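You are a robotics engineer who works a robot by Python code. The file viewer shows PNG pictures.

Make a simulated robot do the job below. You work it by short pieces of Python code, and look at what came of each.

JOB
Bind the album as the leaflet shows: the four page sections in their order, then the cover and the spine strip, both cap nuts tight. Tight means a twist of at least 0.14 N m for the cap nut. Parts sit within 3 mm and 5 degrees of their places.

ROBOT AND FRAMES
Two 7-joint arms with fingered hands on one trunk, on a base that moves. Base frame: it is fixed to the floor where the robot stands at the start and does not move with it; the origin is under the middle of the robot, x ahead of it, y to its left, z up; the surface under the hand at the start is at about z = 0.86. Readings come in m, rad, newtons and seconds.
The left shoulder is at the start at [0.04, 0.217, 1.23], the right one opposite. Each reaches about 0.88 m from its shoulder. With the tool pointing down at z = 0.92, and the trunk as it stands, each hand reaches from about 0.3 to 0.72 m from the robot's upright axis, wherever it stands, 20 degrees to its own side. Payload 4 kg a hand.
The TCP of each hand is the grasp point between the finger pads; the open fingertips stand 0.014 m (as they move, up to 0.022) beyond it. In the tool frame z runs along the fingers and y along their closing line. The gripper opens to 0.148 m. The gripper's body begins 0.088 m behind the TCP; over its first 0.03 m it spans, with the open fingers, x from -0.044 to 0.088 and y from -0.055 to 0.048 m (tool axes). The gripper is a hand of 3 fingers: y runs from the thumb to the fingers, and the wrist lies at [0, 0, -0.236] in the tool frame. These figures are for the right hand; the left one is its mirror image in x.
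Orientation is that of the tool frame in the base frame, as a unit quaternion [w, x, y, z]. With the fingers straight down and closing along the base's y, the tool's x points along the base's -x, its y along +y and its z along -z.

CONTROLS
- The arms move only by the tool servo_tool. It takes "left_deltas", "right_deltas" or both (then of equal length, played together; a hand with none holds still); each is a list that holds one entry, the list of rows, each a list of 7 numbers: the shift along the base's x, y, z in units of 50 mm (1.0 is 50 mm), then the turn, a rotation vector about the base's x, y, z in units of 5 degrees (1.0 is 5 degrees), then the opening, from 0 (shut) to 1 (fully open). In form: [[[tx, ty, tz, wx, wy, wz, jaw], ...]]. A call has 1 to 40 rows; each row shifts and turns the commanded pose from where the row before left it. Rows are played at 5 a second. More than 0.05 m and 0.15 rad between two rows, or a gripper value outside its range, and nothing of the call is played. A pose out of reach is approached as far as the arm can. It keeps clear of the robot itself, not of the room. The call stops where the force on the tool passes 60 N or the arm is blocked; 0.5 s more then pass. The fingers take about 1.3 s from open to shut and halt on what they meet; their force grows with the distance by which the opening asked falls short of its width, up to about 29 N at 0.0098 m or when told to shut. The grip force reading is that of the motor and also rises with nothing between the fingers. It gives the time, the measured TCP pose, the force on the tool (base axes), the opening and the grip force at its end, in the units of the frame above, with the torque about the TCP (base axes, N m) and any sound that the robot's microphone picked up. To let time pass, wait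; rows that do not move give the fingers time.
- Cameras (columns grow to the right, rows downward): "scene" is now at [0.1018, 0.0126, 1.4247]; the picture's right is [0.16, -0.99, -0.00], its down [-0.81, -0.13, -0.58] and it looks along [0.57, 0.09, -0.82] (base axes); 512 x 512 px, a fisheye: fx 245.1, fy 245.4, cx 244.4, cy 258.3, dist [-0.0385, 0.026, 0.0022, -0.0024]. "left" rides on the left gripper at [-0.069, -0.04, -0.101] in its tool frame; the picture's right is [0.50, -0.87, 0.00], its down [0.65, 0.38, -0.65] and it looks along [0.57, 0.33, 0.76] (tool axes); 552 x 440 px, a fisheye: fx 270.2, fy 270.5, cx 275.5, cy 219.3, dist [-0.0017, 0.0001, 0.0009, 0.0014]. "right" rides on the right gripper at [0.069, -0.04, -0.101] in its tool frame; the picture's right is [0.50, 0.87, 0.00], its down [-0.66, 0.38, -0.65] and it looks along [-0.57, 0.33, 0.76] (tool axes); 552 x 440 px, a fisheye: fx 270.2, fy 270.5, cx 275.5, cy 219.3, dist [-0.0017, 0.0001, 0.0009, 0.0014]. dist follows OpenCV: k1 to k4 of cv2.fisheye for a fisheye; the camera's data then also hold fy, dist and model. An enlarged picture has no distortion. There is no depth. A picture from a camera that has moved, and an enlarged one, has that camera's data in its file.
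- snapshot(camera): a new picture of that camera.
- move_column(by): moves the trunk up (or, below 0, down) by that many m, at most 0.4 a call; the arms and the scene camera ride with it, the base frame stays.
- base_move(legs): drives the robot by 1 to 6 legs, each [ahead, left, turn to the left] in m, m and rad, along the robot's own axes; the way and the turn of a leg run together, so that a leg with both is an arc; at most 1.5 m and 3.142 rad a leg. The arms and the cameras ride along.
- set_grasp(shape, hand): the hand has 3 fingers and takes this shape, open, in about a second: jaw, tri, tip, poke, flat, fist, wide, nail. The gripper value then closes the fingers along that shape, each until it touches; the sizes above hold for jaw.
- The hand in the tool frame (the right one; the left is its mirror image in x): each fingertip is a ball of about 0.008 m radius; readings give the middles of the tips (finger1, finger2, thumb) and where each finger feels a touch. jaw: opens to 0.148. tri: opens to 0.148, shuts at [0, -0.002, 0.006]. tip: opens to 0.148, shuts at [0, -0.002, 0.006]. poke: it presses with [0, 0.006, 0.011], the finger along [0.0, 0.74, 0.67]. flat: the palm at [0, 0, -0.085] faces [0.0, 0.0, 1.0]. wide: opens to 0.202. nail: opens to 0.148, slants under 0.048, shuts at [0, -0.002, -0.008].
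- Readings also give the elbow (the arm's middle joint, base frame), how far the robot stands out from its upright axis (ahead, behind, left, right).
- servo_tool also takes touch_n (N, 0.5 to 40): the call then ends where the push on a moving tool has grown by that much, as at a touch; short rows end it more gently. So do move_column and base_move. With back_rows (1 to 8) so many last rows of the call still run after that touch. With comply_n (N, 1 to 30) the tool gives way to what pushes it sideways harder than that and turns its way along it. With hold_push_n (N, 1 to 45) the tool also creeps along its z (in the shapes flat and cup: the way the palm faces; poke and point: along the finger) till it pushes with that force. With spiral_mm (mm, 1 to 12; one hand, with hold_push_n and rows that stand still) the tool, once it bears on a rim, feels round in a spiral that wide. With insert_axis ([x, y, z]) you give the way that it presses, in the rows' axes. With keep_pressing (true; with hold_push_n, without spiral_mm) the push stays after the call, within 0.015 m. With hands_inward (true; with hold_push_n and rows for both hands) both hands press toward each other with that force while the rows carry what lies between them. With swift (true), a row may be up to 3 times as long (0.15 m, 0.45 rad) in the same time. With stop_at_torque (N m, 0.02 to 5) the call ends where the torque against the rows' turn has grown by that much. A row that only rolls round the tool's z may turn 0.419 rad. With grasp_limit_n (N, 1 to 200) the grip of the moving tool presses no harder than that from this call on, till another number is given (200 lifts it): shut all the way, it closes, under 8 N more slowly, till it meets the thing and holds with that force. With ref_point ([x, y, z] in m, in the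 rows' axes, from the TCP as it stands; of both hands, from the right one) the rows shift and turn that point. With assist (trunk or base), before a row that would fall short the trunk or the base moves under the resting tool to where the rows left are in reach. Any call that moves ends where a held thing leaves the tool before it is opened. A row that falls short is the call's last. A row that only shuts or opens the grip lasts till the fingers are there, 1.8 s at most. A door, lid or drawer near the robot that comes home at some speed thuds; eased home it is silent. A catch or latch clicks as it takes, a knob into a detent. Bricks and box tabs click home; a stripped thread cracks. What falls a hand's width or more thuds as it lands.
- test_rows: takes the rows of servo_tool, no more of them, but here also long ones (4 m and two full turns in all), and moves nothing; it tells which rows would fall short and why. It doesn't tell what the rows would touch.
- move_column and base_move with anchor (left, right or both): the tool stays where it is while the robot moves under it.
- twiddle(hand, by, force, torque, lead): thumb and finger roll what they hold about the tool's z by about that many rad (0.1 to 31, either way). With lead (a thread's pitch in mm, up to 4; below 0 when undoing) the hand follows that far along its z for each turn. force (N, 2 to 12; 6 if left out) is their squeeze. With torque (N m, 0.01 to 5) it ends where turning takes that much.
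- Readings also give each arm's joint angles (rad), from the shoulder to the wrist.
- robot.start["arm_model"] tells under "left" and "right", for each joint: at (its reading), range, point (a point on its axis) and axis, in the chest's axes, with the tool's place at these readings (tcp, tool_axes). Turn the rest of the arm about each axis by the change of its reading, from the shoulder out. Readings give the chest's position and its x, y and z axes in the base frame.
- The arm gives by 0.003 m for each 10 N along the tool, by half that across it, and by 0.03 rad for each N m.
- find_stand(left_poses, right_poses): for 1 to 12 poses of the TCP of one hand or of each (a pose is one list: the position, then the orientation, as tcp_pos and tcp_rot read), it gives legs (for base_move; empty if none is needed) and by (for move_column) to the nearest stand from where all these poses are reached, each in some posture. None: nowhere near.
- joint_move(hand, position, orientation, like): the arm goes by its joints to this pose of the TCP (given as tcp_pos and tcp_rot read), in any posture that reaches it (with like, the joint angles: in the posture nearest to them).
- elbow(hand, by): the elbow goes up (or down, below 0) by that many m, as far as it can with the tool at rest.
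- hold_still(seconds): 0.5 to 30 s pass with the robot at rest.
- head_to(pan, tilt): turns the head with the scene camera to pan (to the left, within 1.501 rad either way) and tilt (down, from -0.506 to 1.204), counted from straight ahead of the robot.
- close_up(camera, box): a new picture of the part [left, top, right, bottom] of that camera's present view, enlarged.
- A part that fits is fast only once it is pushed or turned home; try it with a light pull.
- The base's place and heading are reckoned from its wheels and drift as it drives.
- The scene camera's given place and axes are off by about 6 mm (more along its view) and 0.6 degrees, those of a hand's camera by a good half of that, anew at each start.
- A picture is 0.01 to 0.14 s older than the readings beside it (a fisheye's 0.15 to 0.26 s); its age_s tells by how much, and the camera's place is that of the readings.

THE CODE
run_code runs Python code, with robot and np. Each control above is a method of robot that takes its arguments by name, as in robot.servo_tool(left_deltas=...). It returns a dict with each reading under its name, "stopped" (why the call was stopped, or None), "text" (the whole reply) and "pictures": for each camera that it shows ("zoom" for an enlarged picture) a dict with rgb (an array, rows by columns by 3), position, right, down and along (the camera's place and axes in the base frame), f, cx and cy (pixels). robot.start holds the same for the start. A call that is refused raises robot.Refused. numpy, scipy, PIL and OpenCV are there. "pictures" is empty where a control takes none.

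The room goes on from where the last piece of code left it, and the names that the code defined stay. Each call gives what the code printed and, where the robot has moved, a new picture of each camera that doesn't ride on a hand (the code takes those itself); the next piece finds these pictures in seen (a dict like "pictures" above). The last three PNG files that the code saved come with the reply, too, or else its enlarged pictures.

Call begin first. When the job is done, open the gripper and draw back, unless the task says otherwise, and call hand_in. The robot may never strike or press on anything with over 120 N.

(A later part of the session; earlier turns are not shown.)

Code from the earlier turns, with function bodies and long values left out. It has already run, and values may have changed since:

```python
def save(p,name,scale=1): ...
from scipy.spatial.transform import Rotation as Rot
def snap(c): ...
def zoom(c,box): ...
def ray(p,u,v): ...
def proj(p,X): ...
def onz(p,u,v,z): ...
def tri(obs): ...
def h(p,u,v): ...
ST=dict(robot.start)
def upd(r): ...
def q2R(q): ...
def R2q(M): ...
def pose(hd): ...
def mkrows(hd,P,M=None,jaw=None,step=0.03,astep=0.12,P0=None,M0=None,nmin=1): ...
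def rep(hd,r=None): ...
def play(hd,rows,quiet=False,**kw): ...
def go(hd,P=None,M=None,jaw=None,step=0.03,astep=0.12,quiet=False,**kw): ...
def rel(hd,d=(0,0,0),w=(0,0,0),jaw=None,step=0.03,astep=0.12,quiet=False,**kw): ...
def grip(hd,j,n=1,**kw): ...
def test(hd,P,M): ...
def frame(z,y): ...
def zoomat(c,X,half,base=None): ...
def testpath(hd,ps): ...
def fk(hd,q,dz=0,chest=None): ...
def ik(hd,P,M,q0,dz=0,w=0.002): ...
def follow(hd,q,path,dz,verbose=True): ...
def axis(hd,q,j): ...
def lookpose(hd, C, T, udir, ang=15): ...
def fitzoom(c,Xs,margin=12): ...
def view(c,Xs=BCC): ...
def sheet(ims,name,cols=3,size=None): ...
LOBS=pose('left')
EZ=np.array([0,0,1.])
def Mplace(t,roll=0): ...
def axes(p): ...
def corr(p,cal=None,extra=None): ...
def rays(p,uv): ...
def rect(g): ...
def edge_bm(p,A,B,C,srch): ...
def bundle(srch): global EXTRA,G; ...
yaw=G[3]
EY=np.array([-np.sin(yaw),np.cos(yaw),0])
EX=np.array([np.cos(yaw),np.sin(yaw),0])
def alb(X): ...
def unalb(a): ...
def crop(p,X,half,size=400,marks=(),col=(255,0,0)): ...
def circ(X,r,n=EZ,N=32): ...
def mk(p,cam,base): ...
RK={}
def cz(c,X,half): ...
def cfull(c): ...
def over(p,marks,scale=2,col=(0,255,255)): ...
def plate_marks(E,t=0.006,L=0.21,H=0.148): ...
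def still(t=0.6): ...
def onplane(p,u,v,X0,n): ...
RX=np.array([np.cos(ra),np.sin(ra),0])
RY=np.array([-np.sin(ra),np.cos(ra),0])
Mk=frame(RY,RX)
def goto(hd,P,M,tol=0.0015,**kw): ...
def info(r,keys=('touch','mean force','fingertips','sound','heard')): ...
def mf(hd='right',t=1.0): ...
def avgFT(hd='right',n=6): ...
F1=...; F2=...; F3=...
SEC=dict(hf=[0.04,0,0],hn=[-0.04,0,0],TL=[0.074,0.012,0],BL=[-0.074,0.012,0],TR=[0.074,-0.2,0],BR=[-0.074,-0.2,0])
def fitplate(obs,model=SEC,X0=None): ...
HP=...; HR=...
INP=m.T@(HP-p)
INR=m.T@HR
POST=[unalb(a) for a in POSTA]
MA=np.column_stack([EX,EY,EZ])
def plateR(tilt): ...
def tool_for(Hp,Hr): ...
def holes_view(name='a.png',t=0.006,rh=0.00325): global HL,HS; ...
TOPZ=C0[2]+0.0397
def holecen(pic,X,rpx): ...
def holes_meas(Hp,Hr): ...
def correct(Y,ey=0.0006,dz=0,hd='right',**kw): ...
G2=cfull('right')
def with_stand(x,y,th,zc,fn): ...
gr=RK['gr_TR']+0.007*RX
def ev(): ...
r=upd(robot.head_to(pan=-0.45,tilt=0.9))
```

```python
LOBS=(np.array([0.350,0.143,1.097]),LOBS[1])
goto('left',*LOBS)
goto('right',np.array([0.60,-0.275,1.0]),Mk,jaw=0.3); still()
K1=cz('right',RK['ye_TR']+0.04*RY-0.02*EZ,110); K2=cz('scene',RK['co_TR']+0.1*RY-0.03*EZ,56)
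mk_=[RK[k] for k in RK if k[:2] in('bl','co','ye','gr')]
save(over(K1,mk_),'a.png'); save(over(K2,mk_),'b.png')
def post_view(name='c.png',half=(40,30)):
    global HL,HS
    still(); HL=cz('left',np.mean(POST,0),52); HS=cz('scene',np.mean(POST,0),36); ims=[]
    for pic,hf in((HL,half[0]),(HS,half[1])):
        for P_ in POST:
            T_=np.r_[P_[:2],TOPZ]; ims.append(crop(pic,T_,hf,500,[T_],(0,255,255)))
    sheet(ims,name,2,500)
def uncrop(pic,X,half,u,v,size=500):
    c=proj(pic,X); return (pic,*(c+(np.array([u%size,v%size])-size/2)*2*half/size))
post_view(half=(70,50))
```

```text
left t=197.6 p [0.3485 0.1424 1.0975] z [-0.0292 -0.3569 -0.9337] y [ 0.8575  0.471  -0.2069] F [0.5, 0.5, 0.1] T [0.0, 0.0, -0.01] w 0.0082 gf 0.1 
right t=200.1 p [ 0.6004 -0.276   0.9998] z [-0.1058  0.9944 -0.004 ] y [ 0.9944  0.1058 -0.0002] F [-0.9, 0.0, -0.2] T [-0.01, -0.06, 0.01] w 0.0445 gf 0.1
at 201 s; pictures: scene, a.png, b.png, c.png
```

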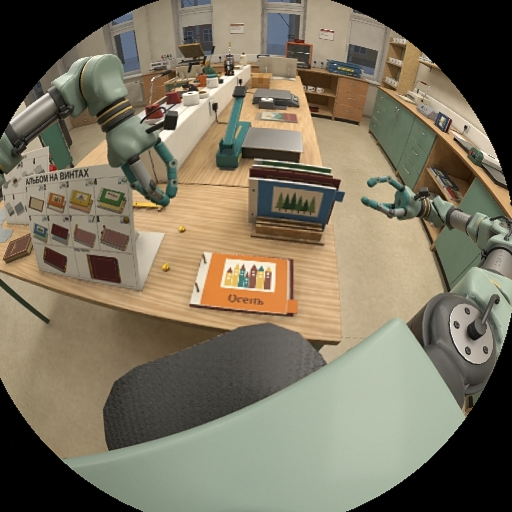

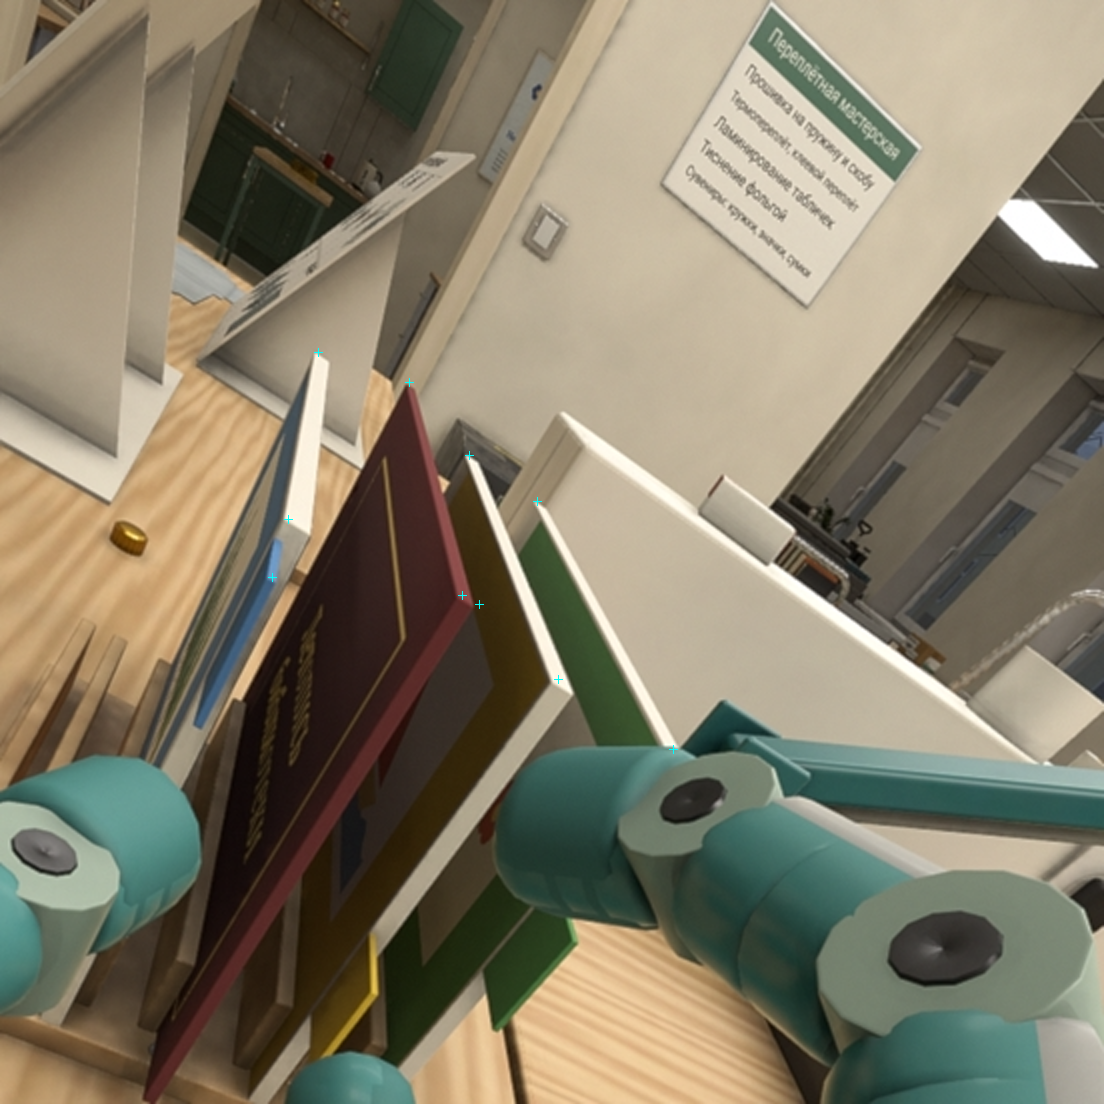

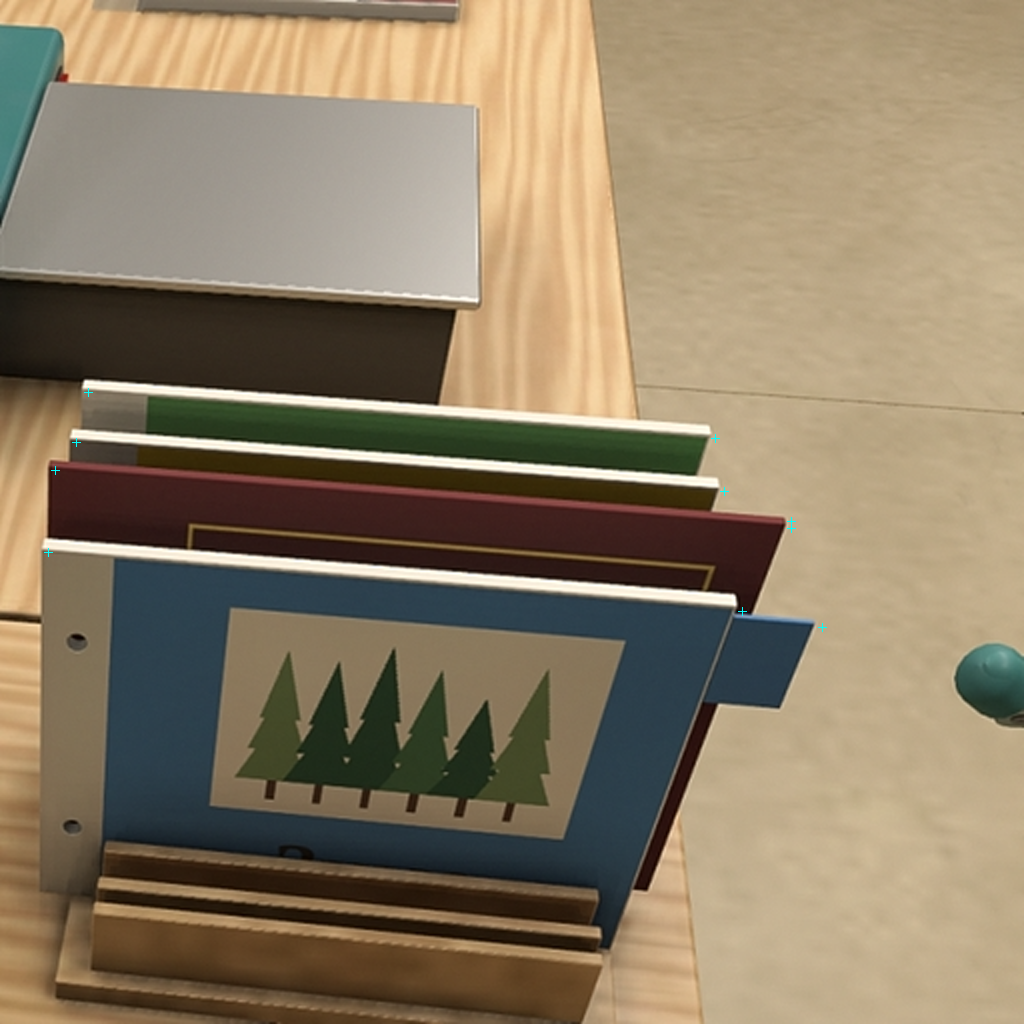

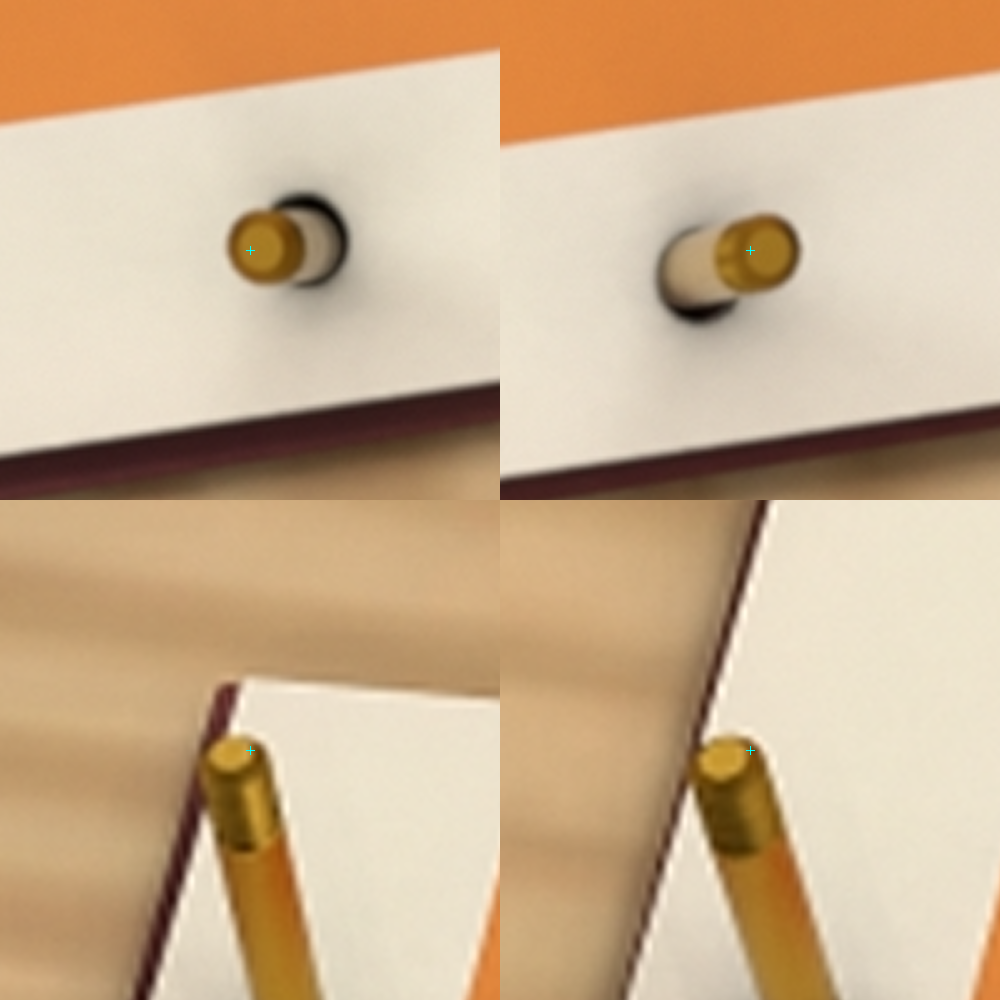

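```python
def post_update(lf,ln,sf,sn,half):
    global POST,SOFF,EX,EY,MA,yaw
    new=[];off=[]
    for P_,l,s in zip(POST,(lf,ln),(sf,sn)):
        T_=np.r_[P_[:2],TOPZ]; X=onz(*uncrop(HL,T_,half[0],*l),TOPZ); o,d=ray(*uncrop(HS,T_,half[1],*s))
        v=X-o; off.append(v-d*(v@d)); new.append(np.r_[X[:2],P_[2]]); print('moved mm',(X-T_)*1e3,'scene off',off[-1]*1e3)
    POST=new; SOFF=np.mean(off,0); d=POST[0]-POST[1]; yaw=np.arctan2(d[1],d[0]); print('spacing',np.linalg.norm(d),'yaw',np.degrees(yaw))
    EY=np.array([-np.sin(yaw),np.cos(yaw),0]); EX=np.array([np.cos(yaw),np.sin(yaw),0]); MA=np.column_stack([EX,EY,EZ])
post_update((262,247),(767,250),(231,757),(722,761),(70,50))
print(tri([h(K1,556,680),h(K2,719,488)]),RK['ye_TR'])
TP=RK['ye_TR']-0.0005*RX+0.001*RX+0.0035*RX+(-0.0245+0.009-0.005)*RY; TP[2]=0.927
go('right',TP-0.05*RY,Mk,jaw=0.12,quiet=True)
goto('right',TP-0.025*RY,Mk)
r=rel('right',0.025*RY,step=0.004,touch_n=2.5); mf()
save(over(cz('right',TP,80),[]),'a.png'); save(over(cz('scene',TP,30),[]),'b.png')
```

```text
moved mm [-0.8503 -0.2016  0.    ] scene off [ 0.2319 -1.1003 -0.319 ]
moved mm [-1.1789 -0.0123  0.    ] scene off [ 0.2034 -1.2397 -0.4122]
spacing 0.08029518946514301 yaw 8.851348968680002
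(array([ 0.6301, -0.1661,  1.0177]), [0.0005867307023668723, 0.0005834119666587706]) [ 0.6296 -0.1678  1.0179]
right t=204.1 p [ 0.6377 -0.2116  0.9282] z [-0.1018  0.9948  0.0061] y [ 0.9948  0.1018 -0.0017] F [0.2, 1.6, 0.5] T [0.04, -0.01, -0.04] w 0.0167 gf 0.0 
right t=205.9 p [ 0.6342 -0.1865  0.9269] z [-0.1029  0.9947  0.0051] y [ 0.9947  0.1029 -0.0027] F [0.4, 0.2, -0.1] T [0.06, 0.03, 0.0] w 0.0167 gf 0.0 
right meanF [0.13, 0.12, -0.02] T [-0.02, -0.04, 0.02] tips [[0.0139, 0.0072, 0.0062], [-0.014, 0.0084, 0.0062], [0.0006, -0.0166, 0.0058]] touch None w 0.0167 gf 0.0
at 207 s; pictures: scene, a.png, b.png
```

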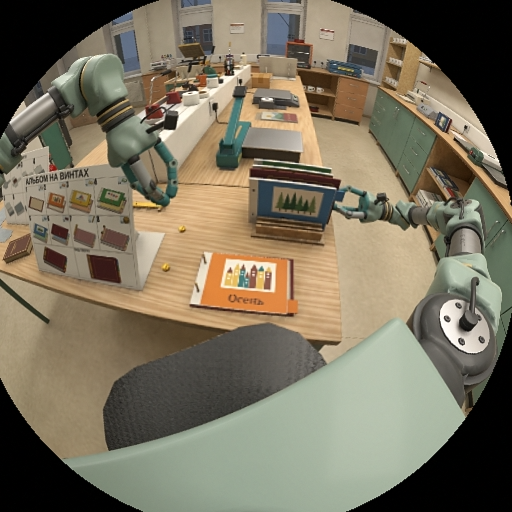

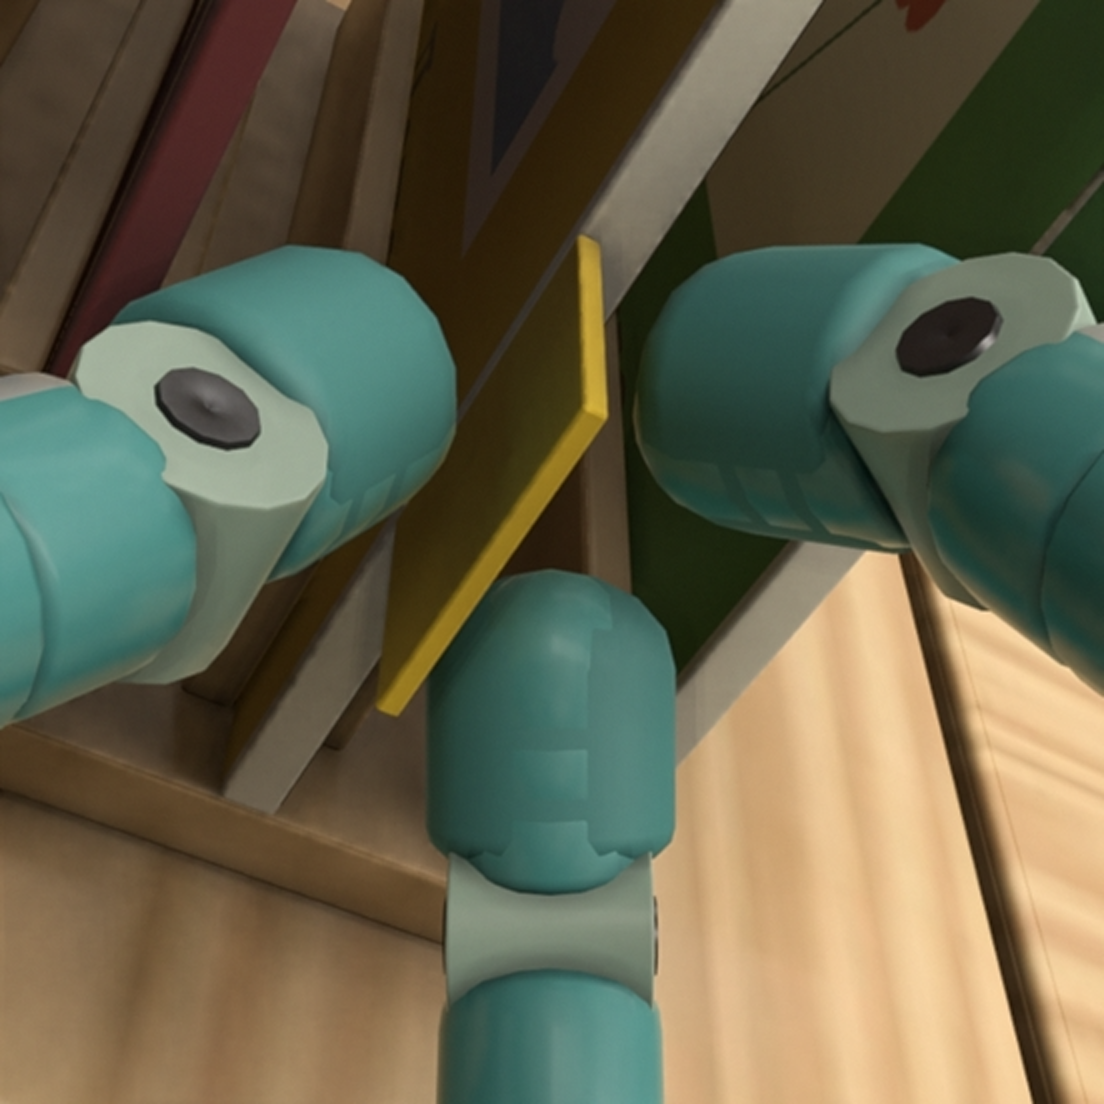

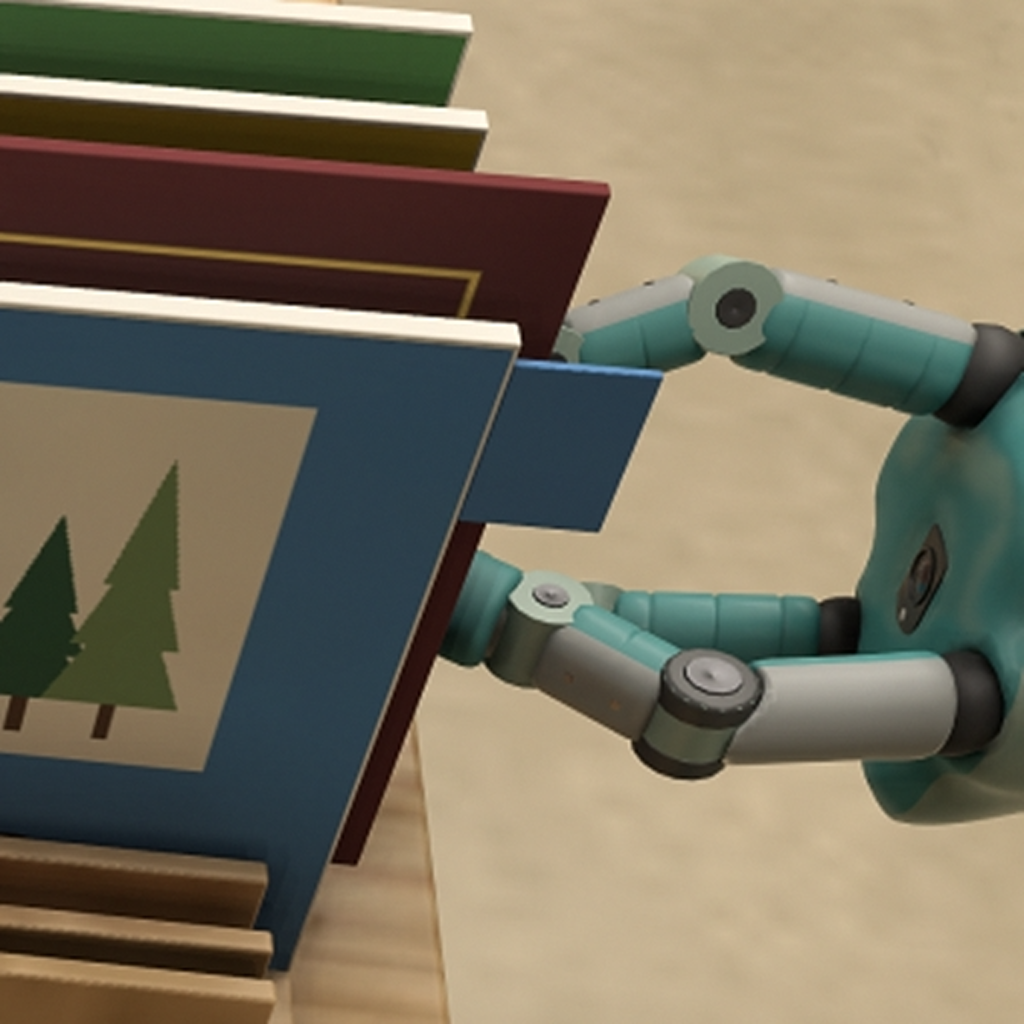

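```python
testpath('right',[(pose('right')[0]-0.075*RY,Mk)])
r=grip('right',0.0,n=2,grasp_limit_n=12)
r=rel('right',-0.075*RY,step=0.006,touch_n=6); avgFT(n=2)
grip('right',0.14,n=2,quiet=True)
rel('right',0.0165*EZ+0.003*RX,step=0.006,touch_n=3); still()
E1=cz('scene',RK['ye_TR']+0.02*RY-0.05*EZ,56); save(over(E1,[]),'a.png')
E2=cz('right',pose('right')[0]+0.04*EZ+0.01*RY,110); save(over(E2,[]),'b.png')
```

```text
1 every row is in reach
right fingertips at the last pose, as now bent (base frame): [[0.65, -0.255, 0.942], [0.65, -0.255, 0.914], [0.625, -0.257, 0.928]]
right t=208.2 p [ 0.634  -0.1861  0.927 ] z [-0.1029  0.9947  0.0072] y [ 0.9947  0.1029 -0.0046] F [-0.4, 1.4, 0.1] T [0.02, 0.0, 0.04] w 0.0007 gf 12.3 
    right_touch: [[0.0029, 0.0011, 0.0051], [-0.0032, 0.0012, 0.0054], [0.0003, -0.0034, 0.0057]]
right t=211.8 p [ 0.6434 -0.2622  0.9273] z [-0.0998  0.995   0.0062] y [ 0.995   0.0999 -0.0037] F [-0.5, 0.8, -0.2] T [0.01, 0.0, 0.06] w 0.0004 gf 12.2 
    right_touch: [[0.0046, 0.0003, 0.0051], [-0.0043, -0.0008, 0.0059], [0.0, -0.0039, 0.0058]]
F [-0.4    0.455  0.225] T [-0.025  0.02  -0.005] tips [[0.0054, 0.003, 0.0051], [-0.0055, 0.0024, 0.0052], [-0.0007, -0.0081, 0.0066]] w 0.0009 gf 12.4
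right t=215.3 p [ 0.6459 -0.2612  0.944 ] z [-0.1049  0.9945  0.0071] y [ 0.9945  0.1049 -0.0026] F [0.7, -0.6, -0.3] T [0.01, 0.02, -0.02] w 0.0215 gf 0.0
at 216 s; pictures: scene, a.png, b.png
```

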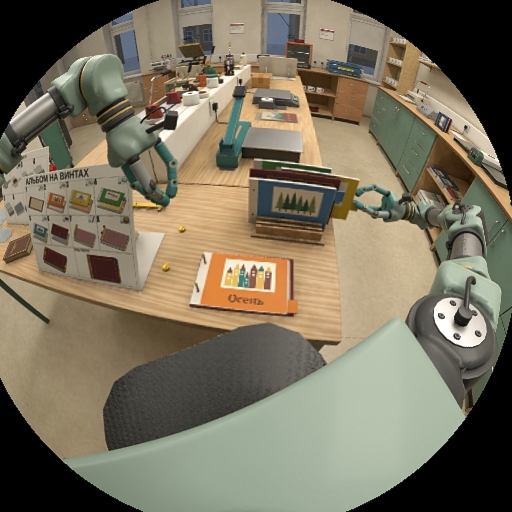

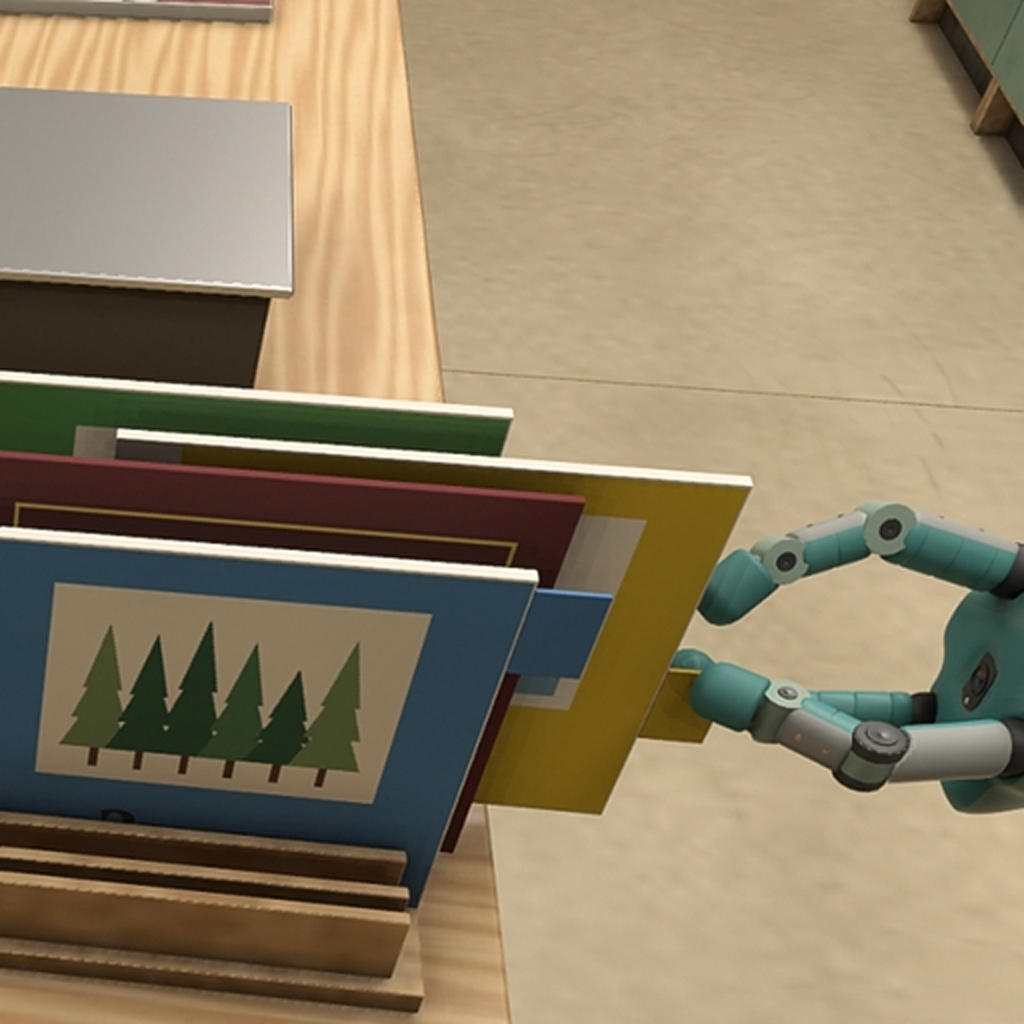

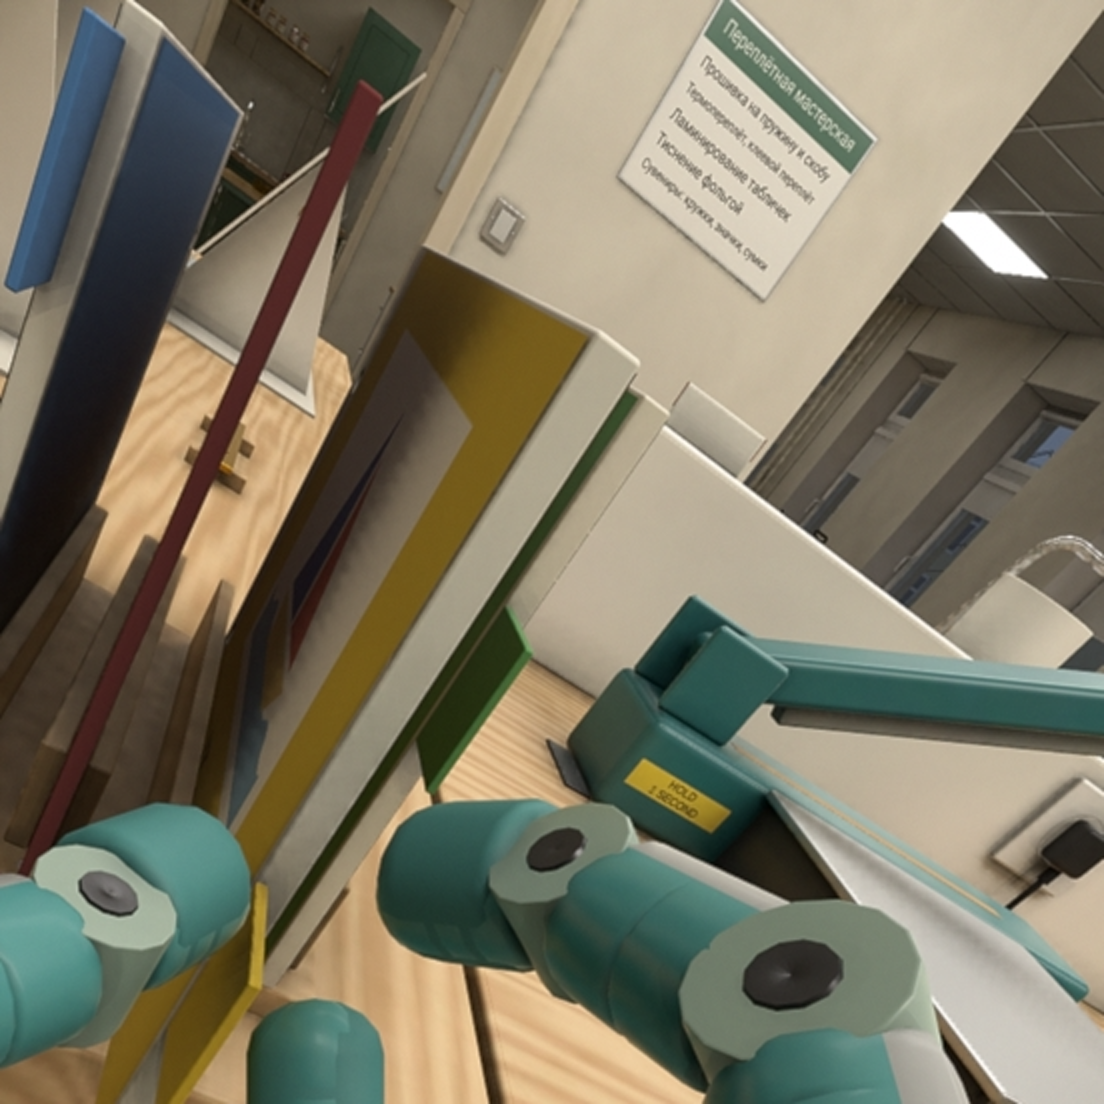

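```python
def deep(E1uv,E2uv,depth,half=0.074,t=0.006):
    X,e=tri([h(E1,*E1uv),h(E2,*E2uv)]); p,m=pose('right'); a=m.T@(X-p); print('corner',X,e,'in tool',a)
    dy=a[1]+t/2+0.004; dx=a[0]-half; dz=depth-(0.005-a[2]); print('shift',dx,dy,dz)
    rel('right',m[:,0]*dx+m[:,1]*dy,step=0.003,touch_n=3,quiet=True)
    r=rel('right',dz*RY,step=0.005,touch_n=2.5); mf(); return r
r=deep((752,487),(595,329),0.057)
if not r['stopped']:
    r=grip('right',0.0,n=2,grasp_limit_n=200)
    r=rel('right',0.022*EZ,step=0.003,touch_n=5); avgFT(n=3)
save(over(cz('scene',RK['ye_TR']+0.02*RY-0.05*EZ,56),[]),'a.png'); save(over(cz('right',pose('right')[0]+0.04*EZ+0.01*RY,110),[]),'b.png')
```

```text
corner [ 0.6366 -0.2406  1.0184] [0.00045084182650807504, 0.0004546812511425881] in tool [ 0.0742 -0.0073  0.0221]
shift 0.00020751554215947543 -0.00034007339623740116 0.07406479764476967
right t=219.8 p [ 0.6384 -0.1863  0.9455] z [-0.1049  0.9945  0.0071] y [ 0.9945  0.1049 -0.0026] F [0.7, -0.1, 0.5] T [-0.02, 0.02, 0.0] w 0.0215 gf 0.0 
right meanF [0.02, -0.16, -0.04] T [0.0, -0.03, 0.01] tips [[0.0161, 0.0079, 0.0055], [-0.0158, 0.0091, 0.0066], [0.0002, -0.0188, 0.0062]] touch None w 0.0215 gf 0.1
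right t=222.2 p [ 0.6385 -0.1864  0.9455] z [-0.1029  0.9947  0.0051] y [ 0.9947  0.1029 -0.0027] F [0.5, -0.2, -0.4] T [-0.04, 0.01, -0.04] w 0.0079 gf 28.3 
    right_touch: [-, -, [0.0, -0.0078, 0.0049]]
right t=224.2 p [ 0.6382 -0.1872  0.9658] z [-0.1029  0.9947  0.0051] y [ 0.9947  0.1029 -0.0027] F [0.0, 0.1, -1.2] T [-0.1, -0.04, 0.05] w 0.0083 gf 28.9 
    right_touch: [-, -, [-0.0006, -0.0063, 0.0047]]
F [ 0.2133 -0.14   -1.69  ] T [-0.0533 -0.0233 -0.0167] tips [[0.0044, 0.0045, 0.004], [-0.0057, 0.0036, 0.0039], [-0.0001, -0.0118, 0.0044]] w 0.0083 gf 29.1
at 226 s; pictures: scene, a.png, b.png
```

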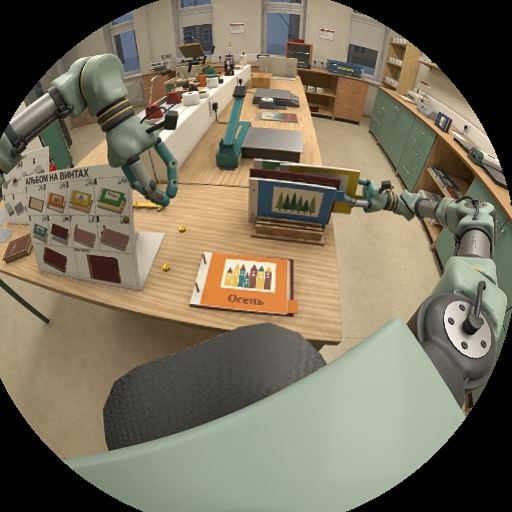

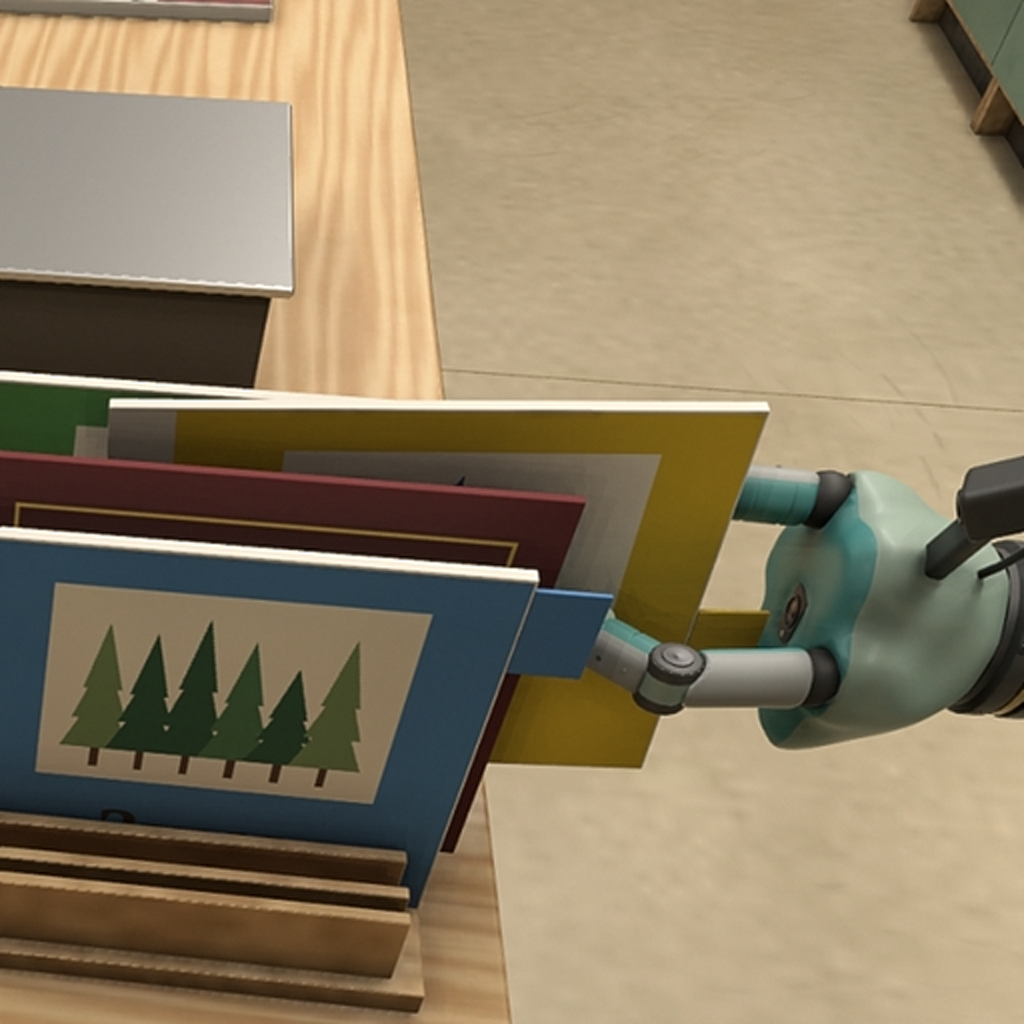

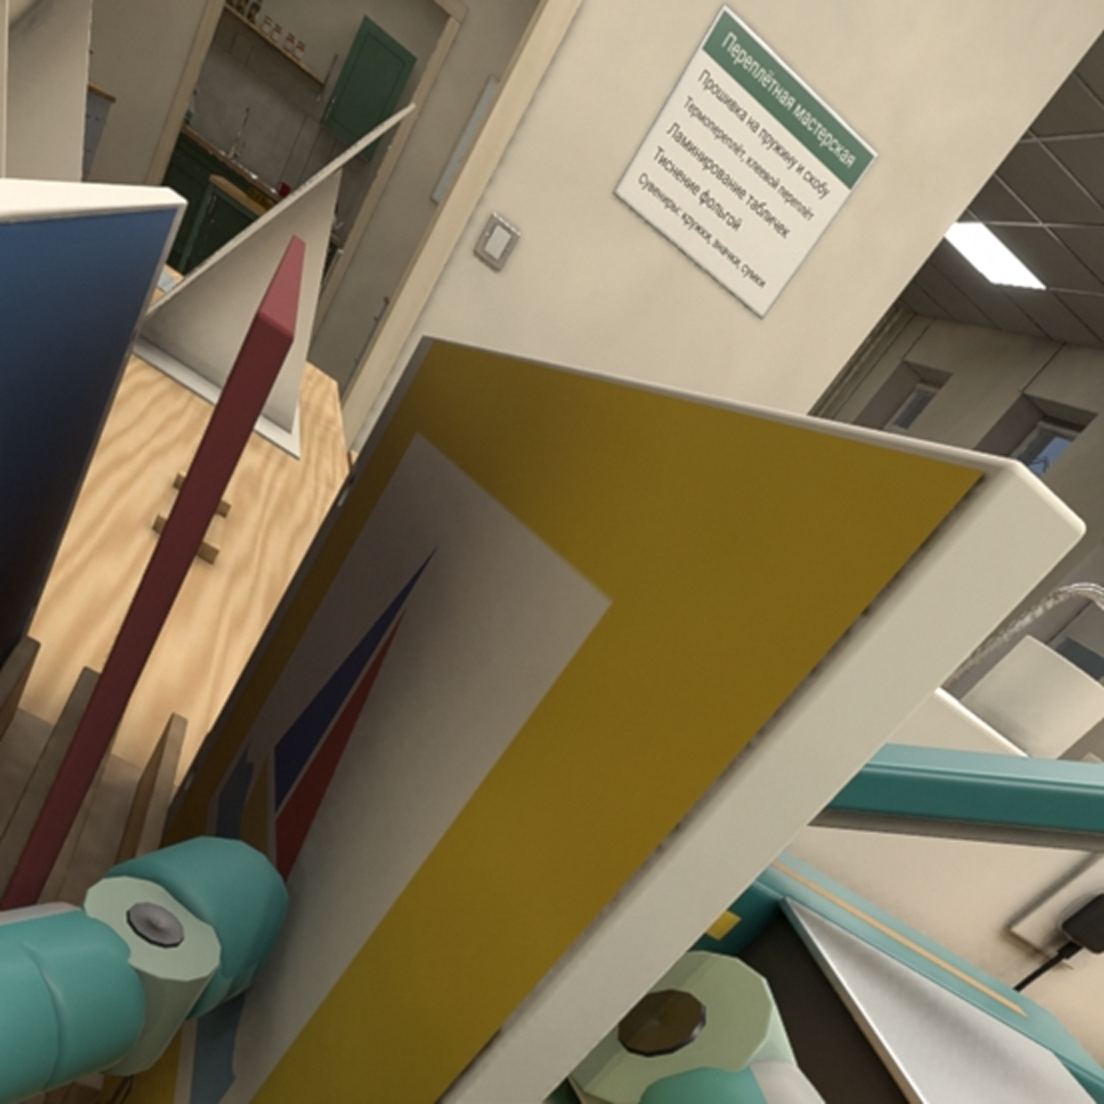

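```python
p,m=pose('right')
testpath('right',[(p+0.165*EZ,m),([0.42,-0.16,1.12],Mplace(0,-90)),([0.39,-0.13,1.01],Mplace(0,-90)),([0.38,-0.10,0.985],Mplace(0,0)),([0.365,-0.04,0.915],Mplace(6)),([0.378,-0.13,0.90],Mplace(24))])
r=rel('right',0.165*EZ,step=0.008,touch_n=5)
save(over(cz('scene',pose('right')[0]+0.05*RY-0.05*EZ,75),[]),'a.png')
```

```text
11 every row is in reach
right fingertips at the last pose, as now bent (base frame): [[0.382, -0.127, 0.896], [0.372, -0.129, 0.896], [0.377, -0.121, 0.91]]
right t=233.1 p [ 0.6383 -0.1874  1.132 ] z [-0.1018  0.9948  0.0042] y [ 0.9948  0.1018 -0.0038] F [-0.3, 0.0, -1.4] T [-0.1, 0.02, -0.02] w 0.0083 gf 28.9 
    right_touch: [-, -, [-0.0002, -0.007, 0.0049]]
at 233 s; pictures: scene, a.png
```

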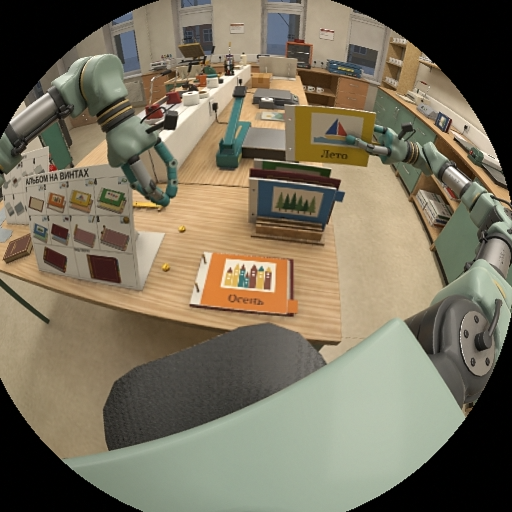

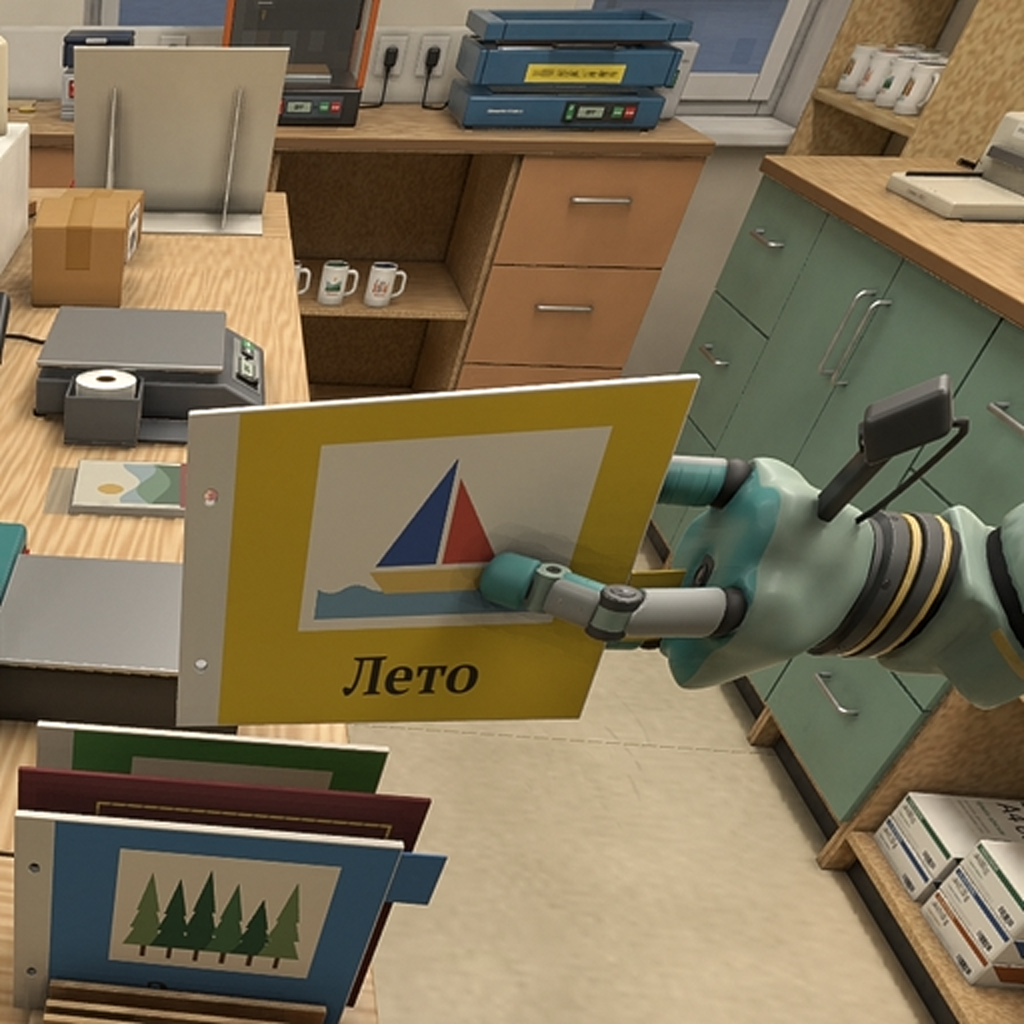

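```python
def bring():
    global F1,F2,F3
    r=go('right',[0.43,-0.16,max(1.01,pose('right')[0][2])],Mplace(0,-90),step=0.012,astep=0.04,quiet=True)
    if r['stopped']: return
    r=go('right',[0.39,-0.13,1.02],Mplace(0,-90),step=0.012,astep=0.04,quiet=True)
    if r['stopped']: return
    r=go('right',[0.38,-0.08,0.985],Mplace(0,0),step=0.012,astep=0.07)
    avgFT(n=2); print(ST['right_joint angles'])
    F1=cz('scene',pose('right')[0]+0.04*EY,75); save(over(F1,[]),'a.png')
    F3=cz('left',pose('right')[0]+0.15*EY,90); save(over(F3,[]),'b.png')
bring()
```

```text
right t=244.7 p [ 0.3784 -0.08    0.9854] z [-0.1523  0.9883  0.0004] y [-0.0056 -0.0004 -1.    ] F [0.0, 0.0, -1.8] T [-0.08, 0.0, 0.0] w 0.0083 gf 28.6 
    right_touch: [-, -, [-0.0005, -0.0071, 0.0051]]
F [-0.12  0.23 -1.63] T [-0.07   0.005  0.02 ] tips [[0.0044, 0.0045, 0.004], [-0.0057, 0.0036, 0.0039], [-0.0001, -0.0118, 0.0044]] w 0.0083 gf 29.2
[1.066, 1.637, -1.836, 2.292, -2.3, -0.707, 0.489]
at 246 s; pictures: scene, a.png, b.png
```

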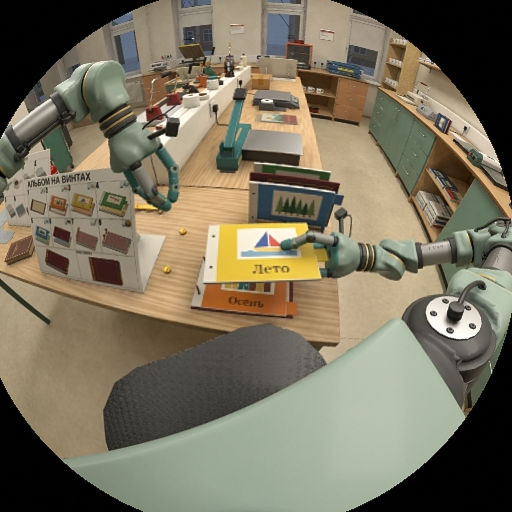

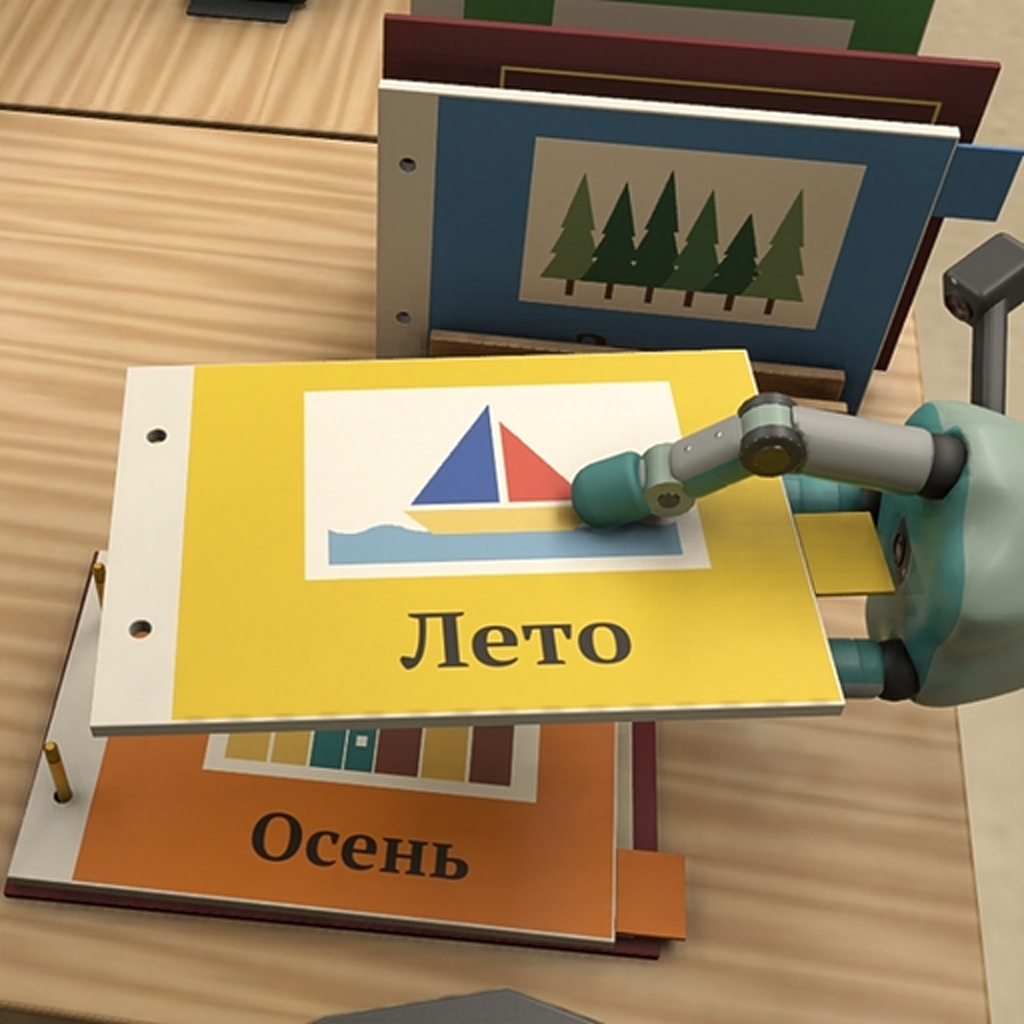

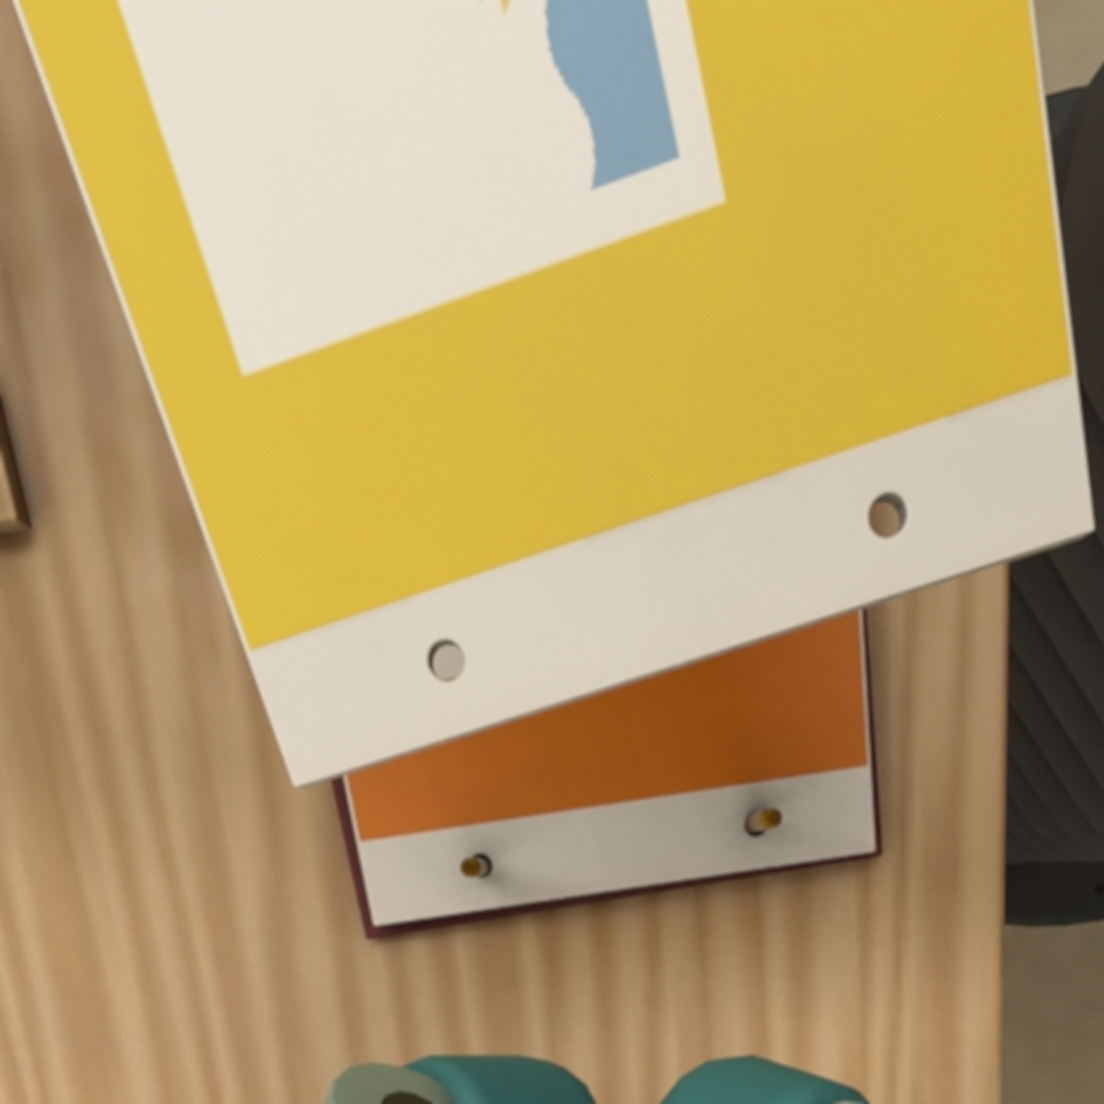

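```python
def shiftS(p): o=dict(p); o['position']=o['position']+SOFF; return o
def inhand(obs,model=SEC):
    global HP,HR,INP,INR
    HP,HR=fitplate(obs,model); p,m=pose('right'); INP=m.T@(HP-p); INR=m.T@HR
F1s=shiftS(F1)
inhand([('hf',h(F1s,156,436)),('hn',h(F1s,140,629)),('TL',h(F1s,127,367)),('BL',h(F1s,90,725)),('TR',h(F1s,746,350)),('BR',h(F1s,845,705)),
 ('hf',h(F3,446,660)),('hn',h(F3,887,514)),('TL',h(F3,295,786)),('BL',h(F3,1095,529))])
post_view()
```

```text
res mm [0.2 0.2 0.3 0.3 0.5 0.6 0.6 0.1 0.4 0.2]
holes mid (album) [-0.0115  0.0697  0.1279] rot about EX,EY,EZ deg [-0.849   1.8848  7.1584] in tool [-0.0175 -0.0053  0.1442]
at 246 s; pictures: scene, c.png
```

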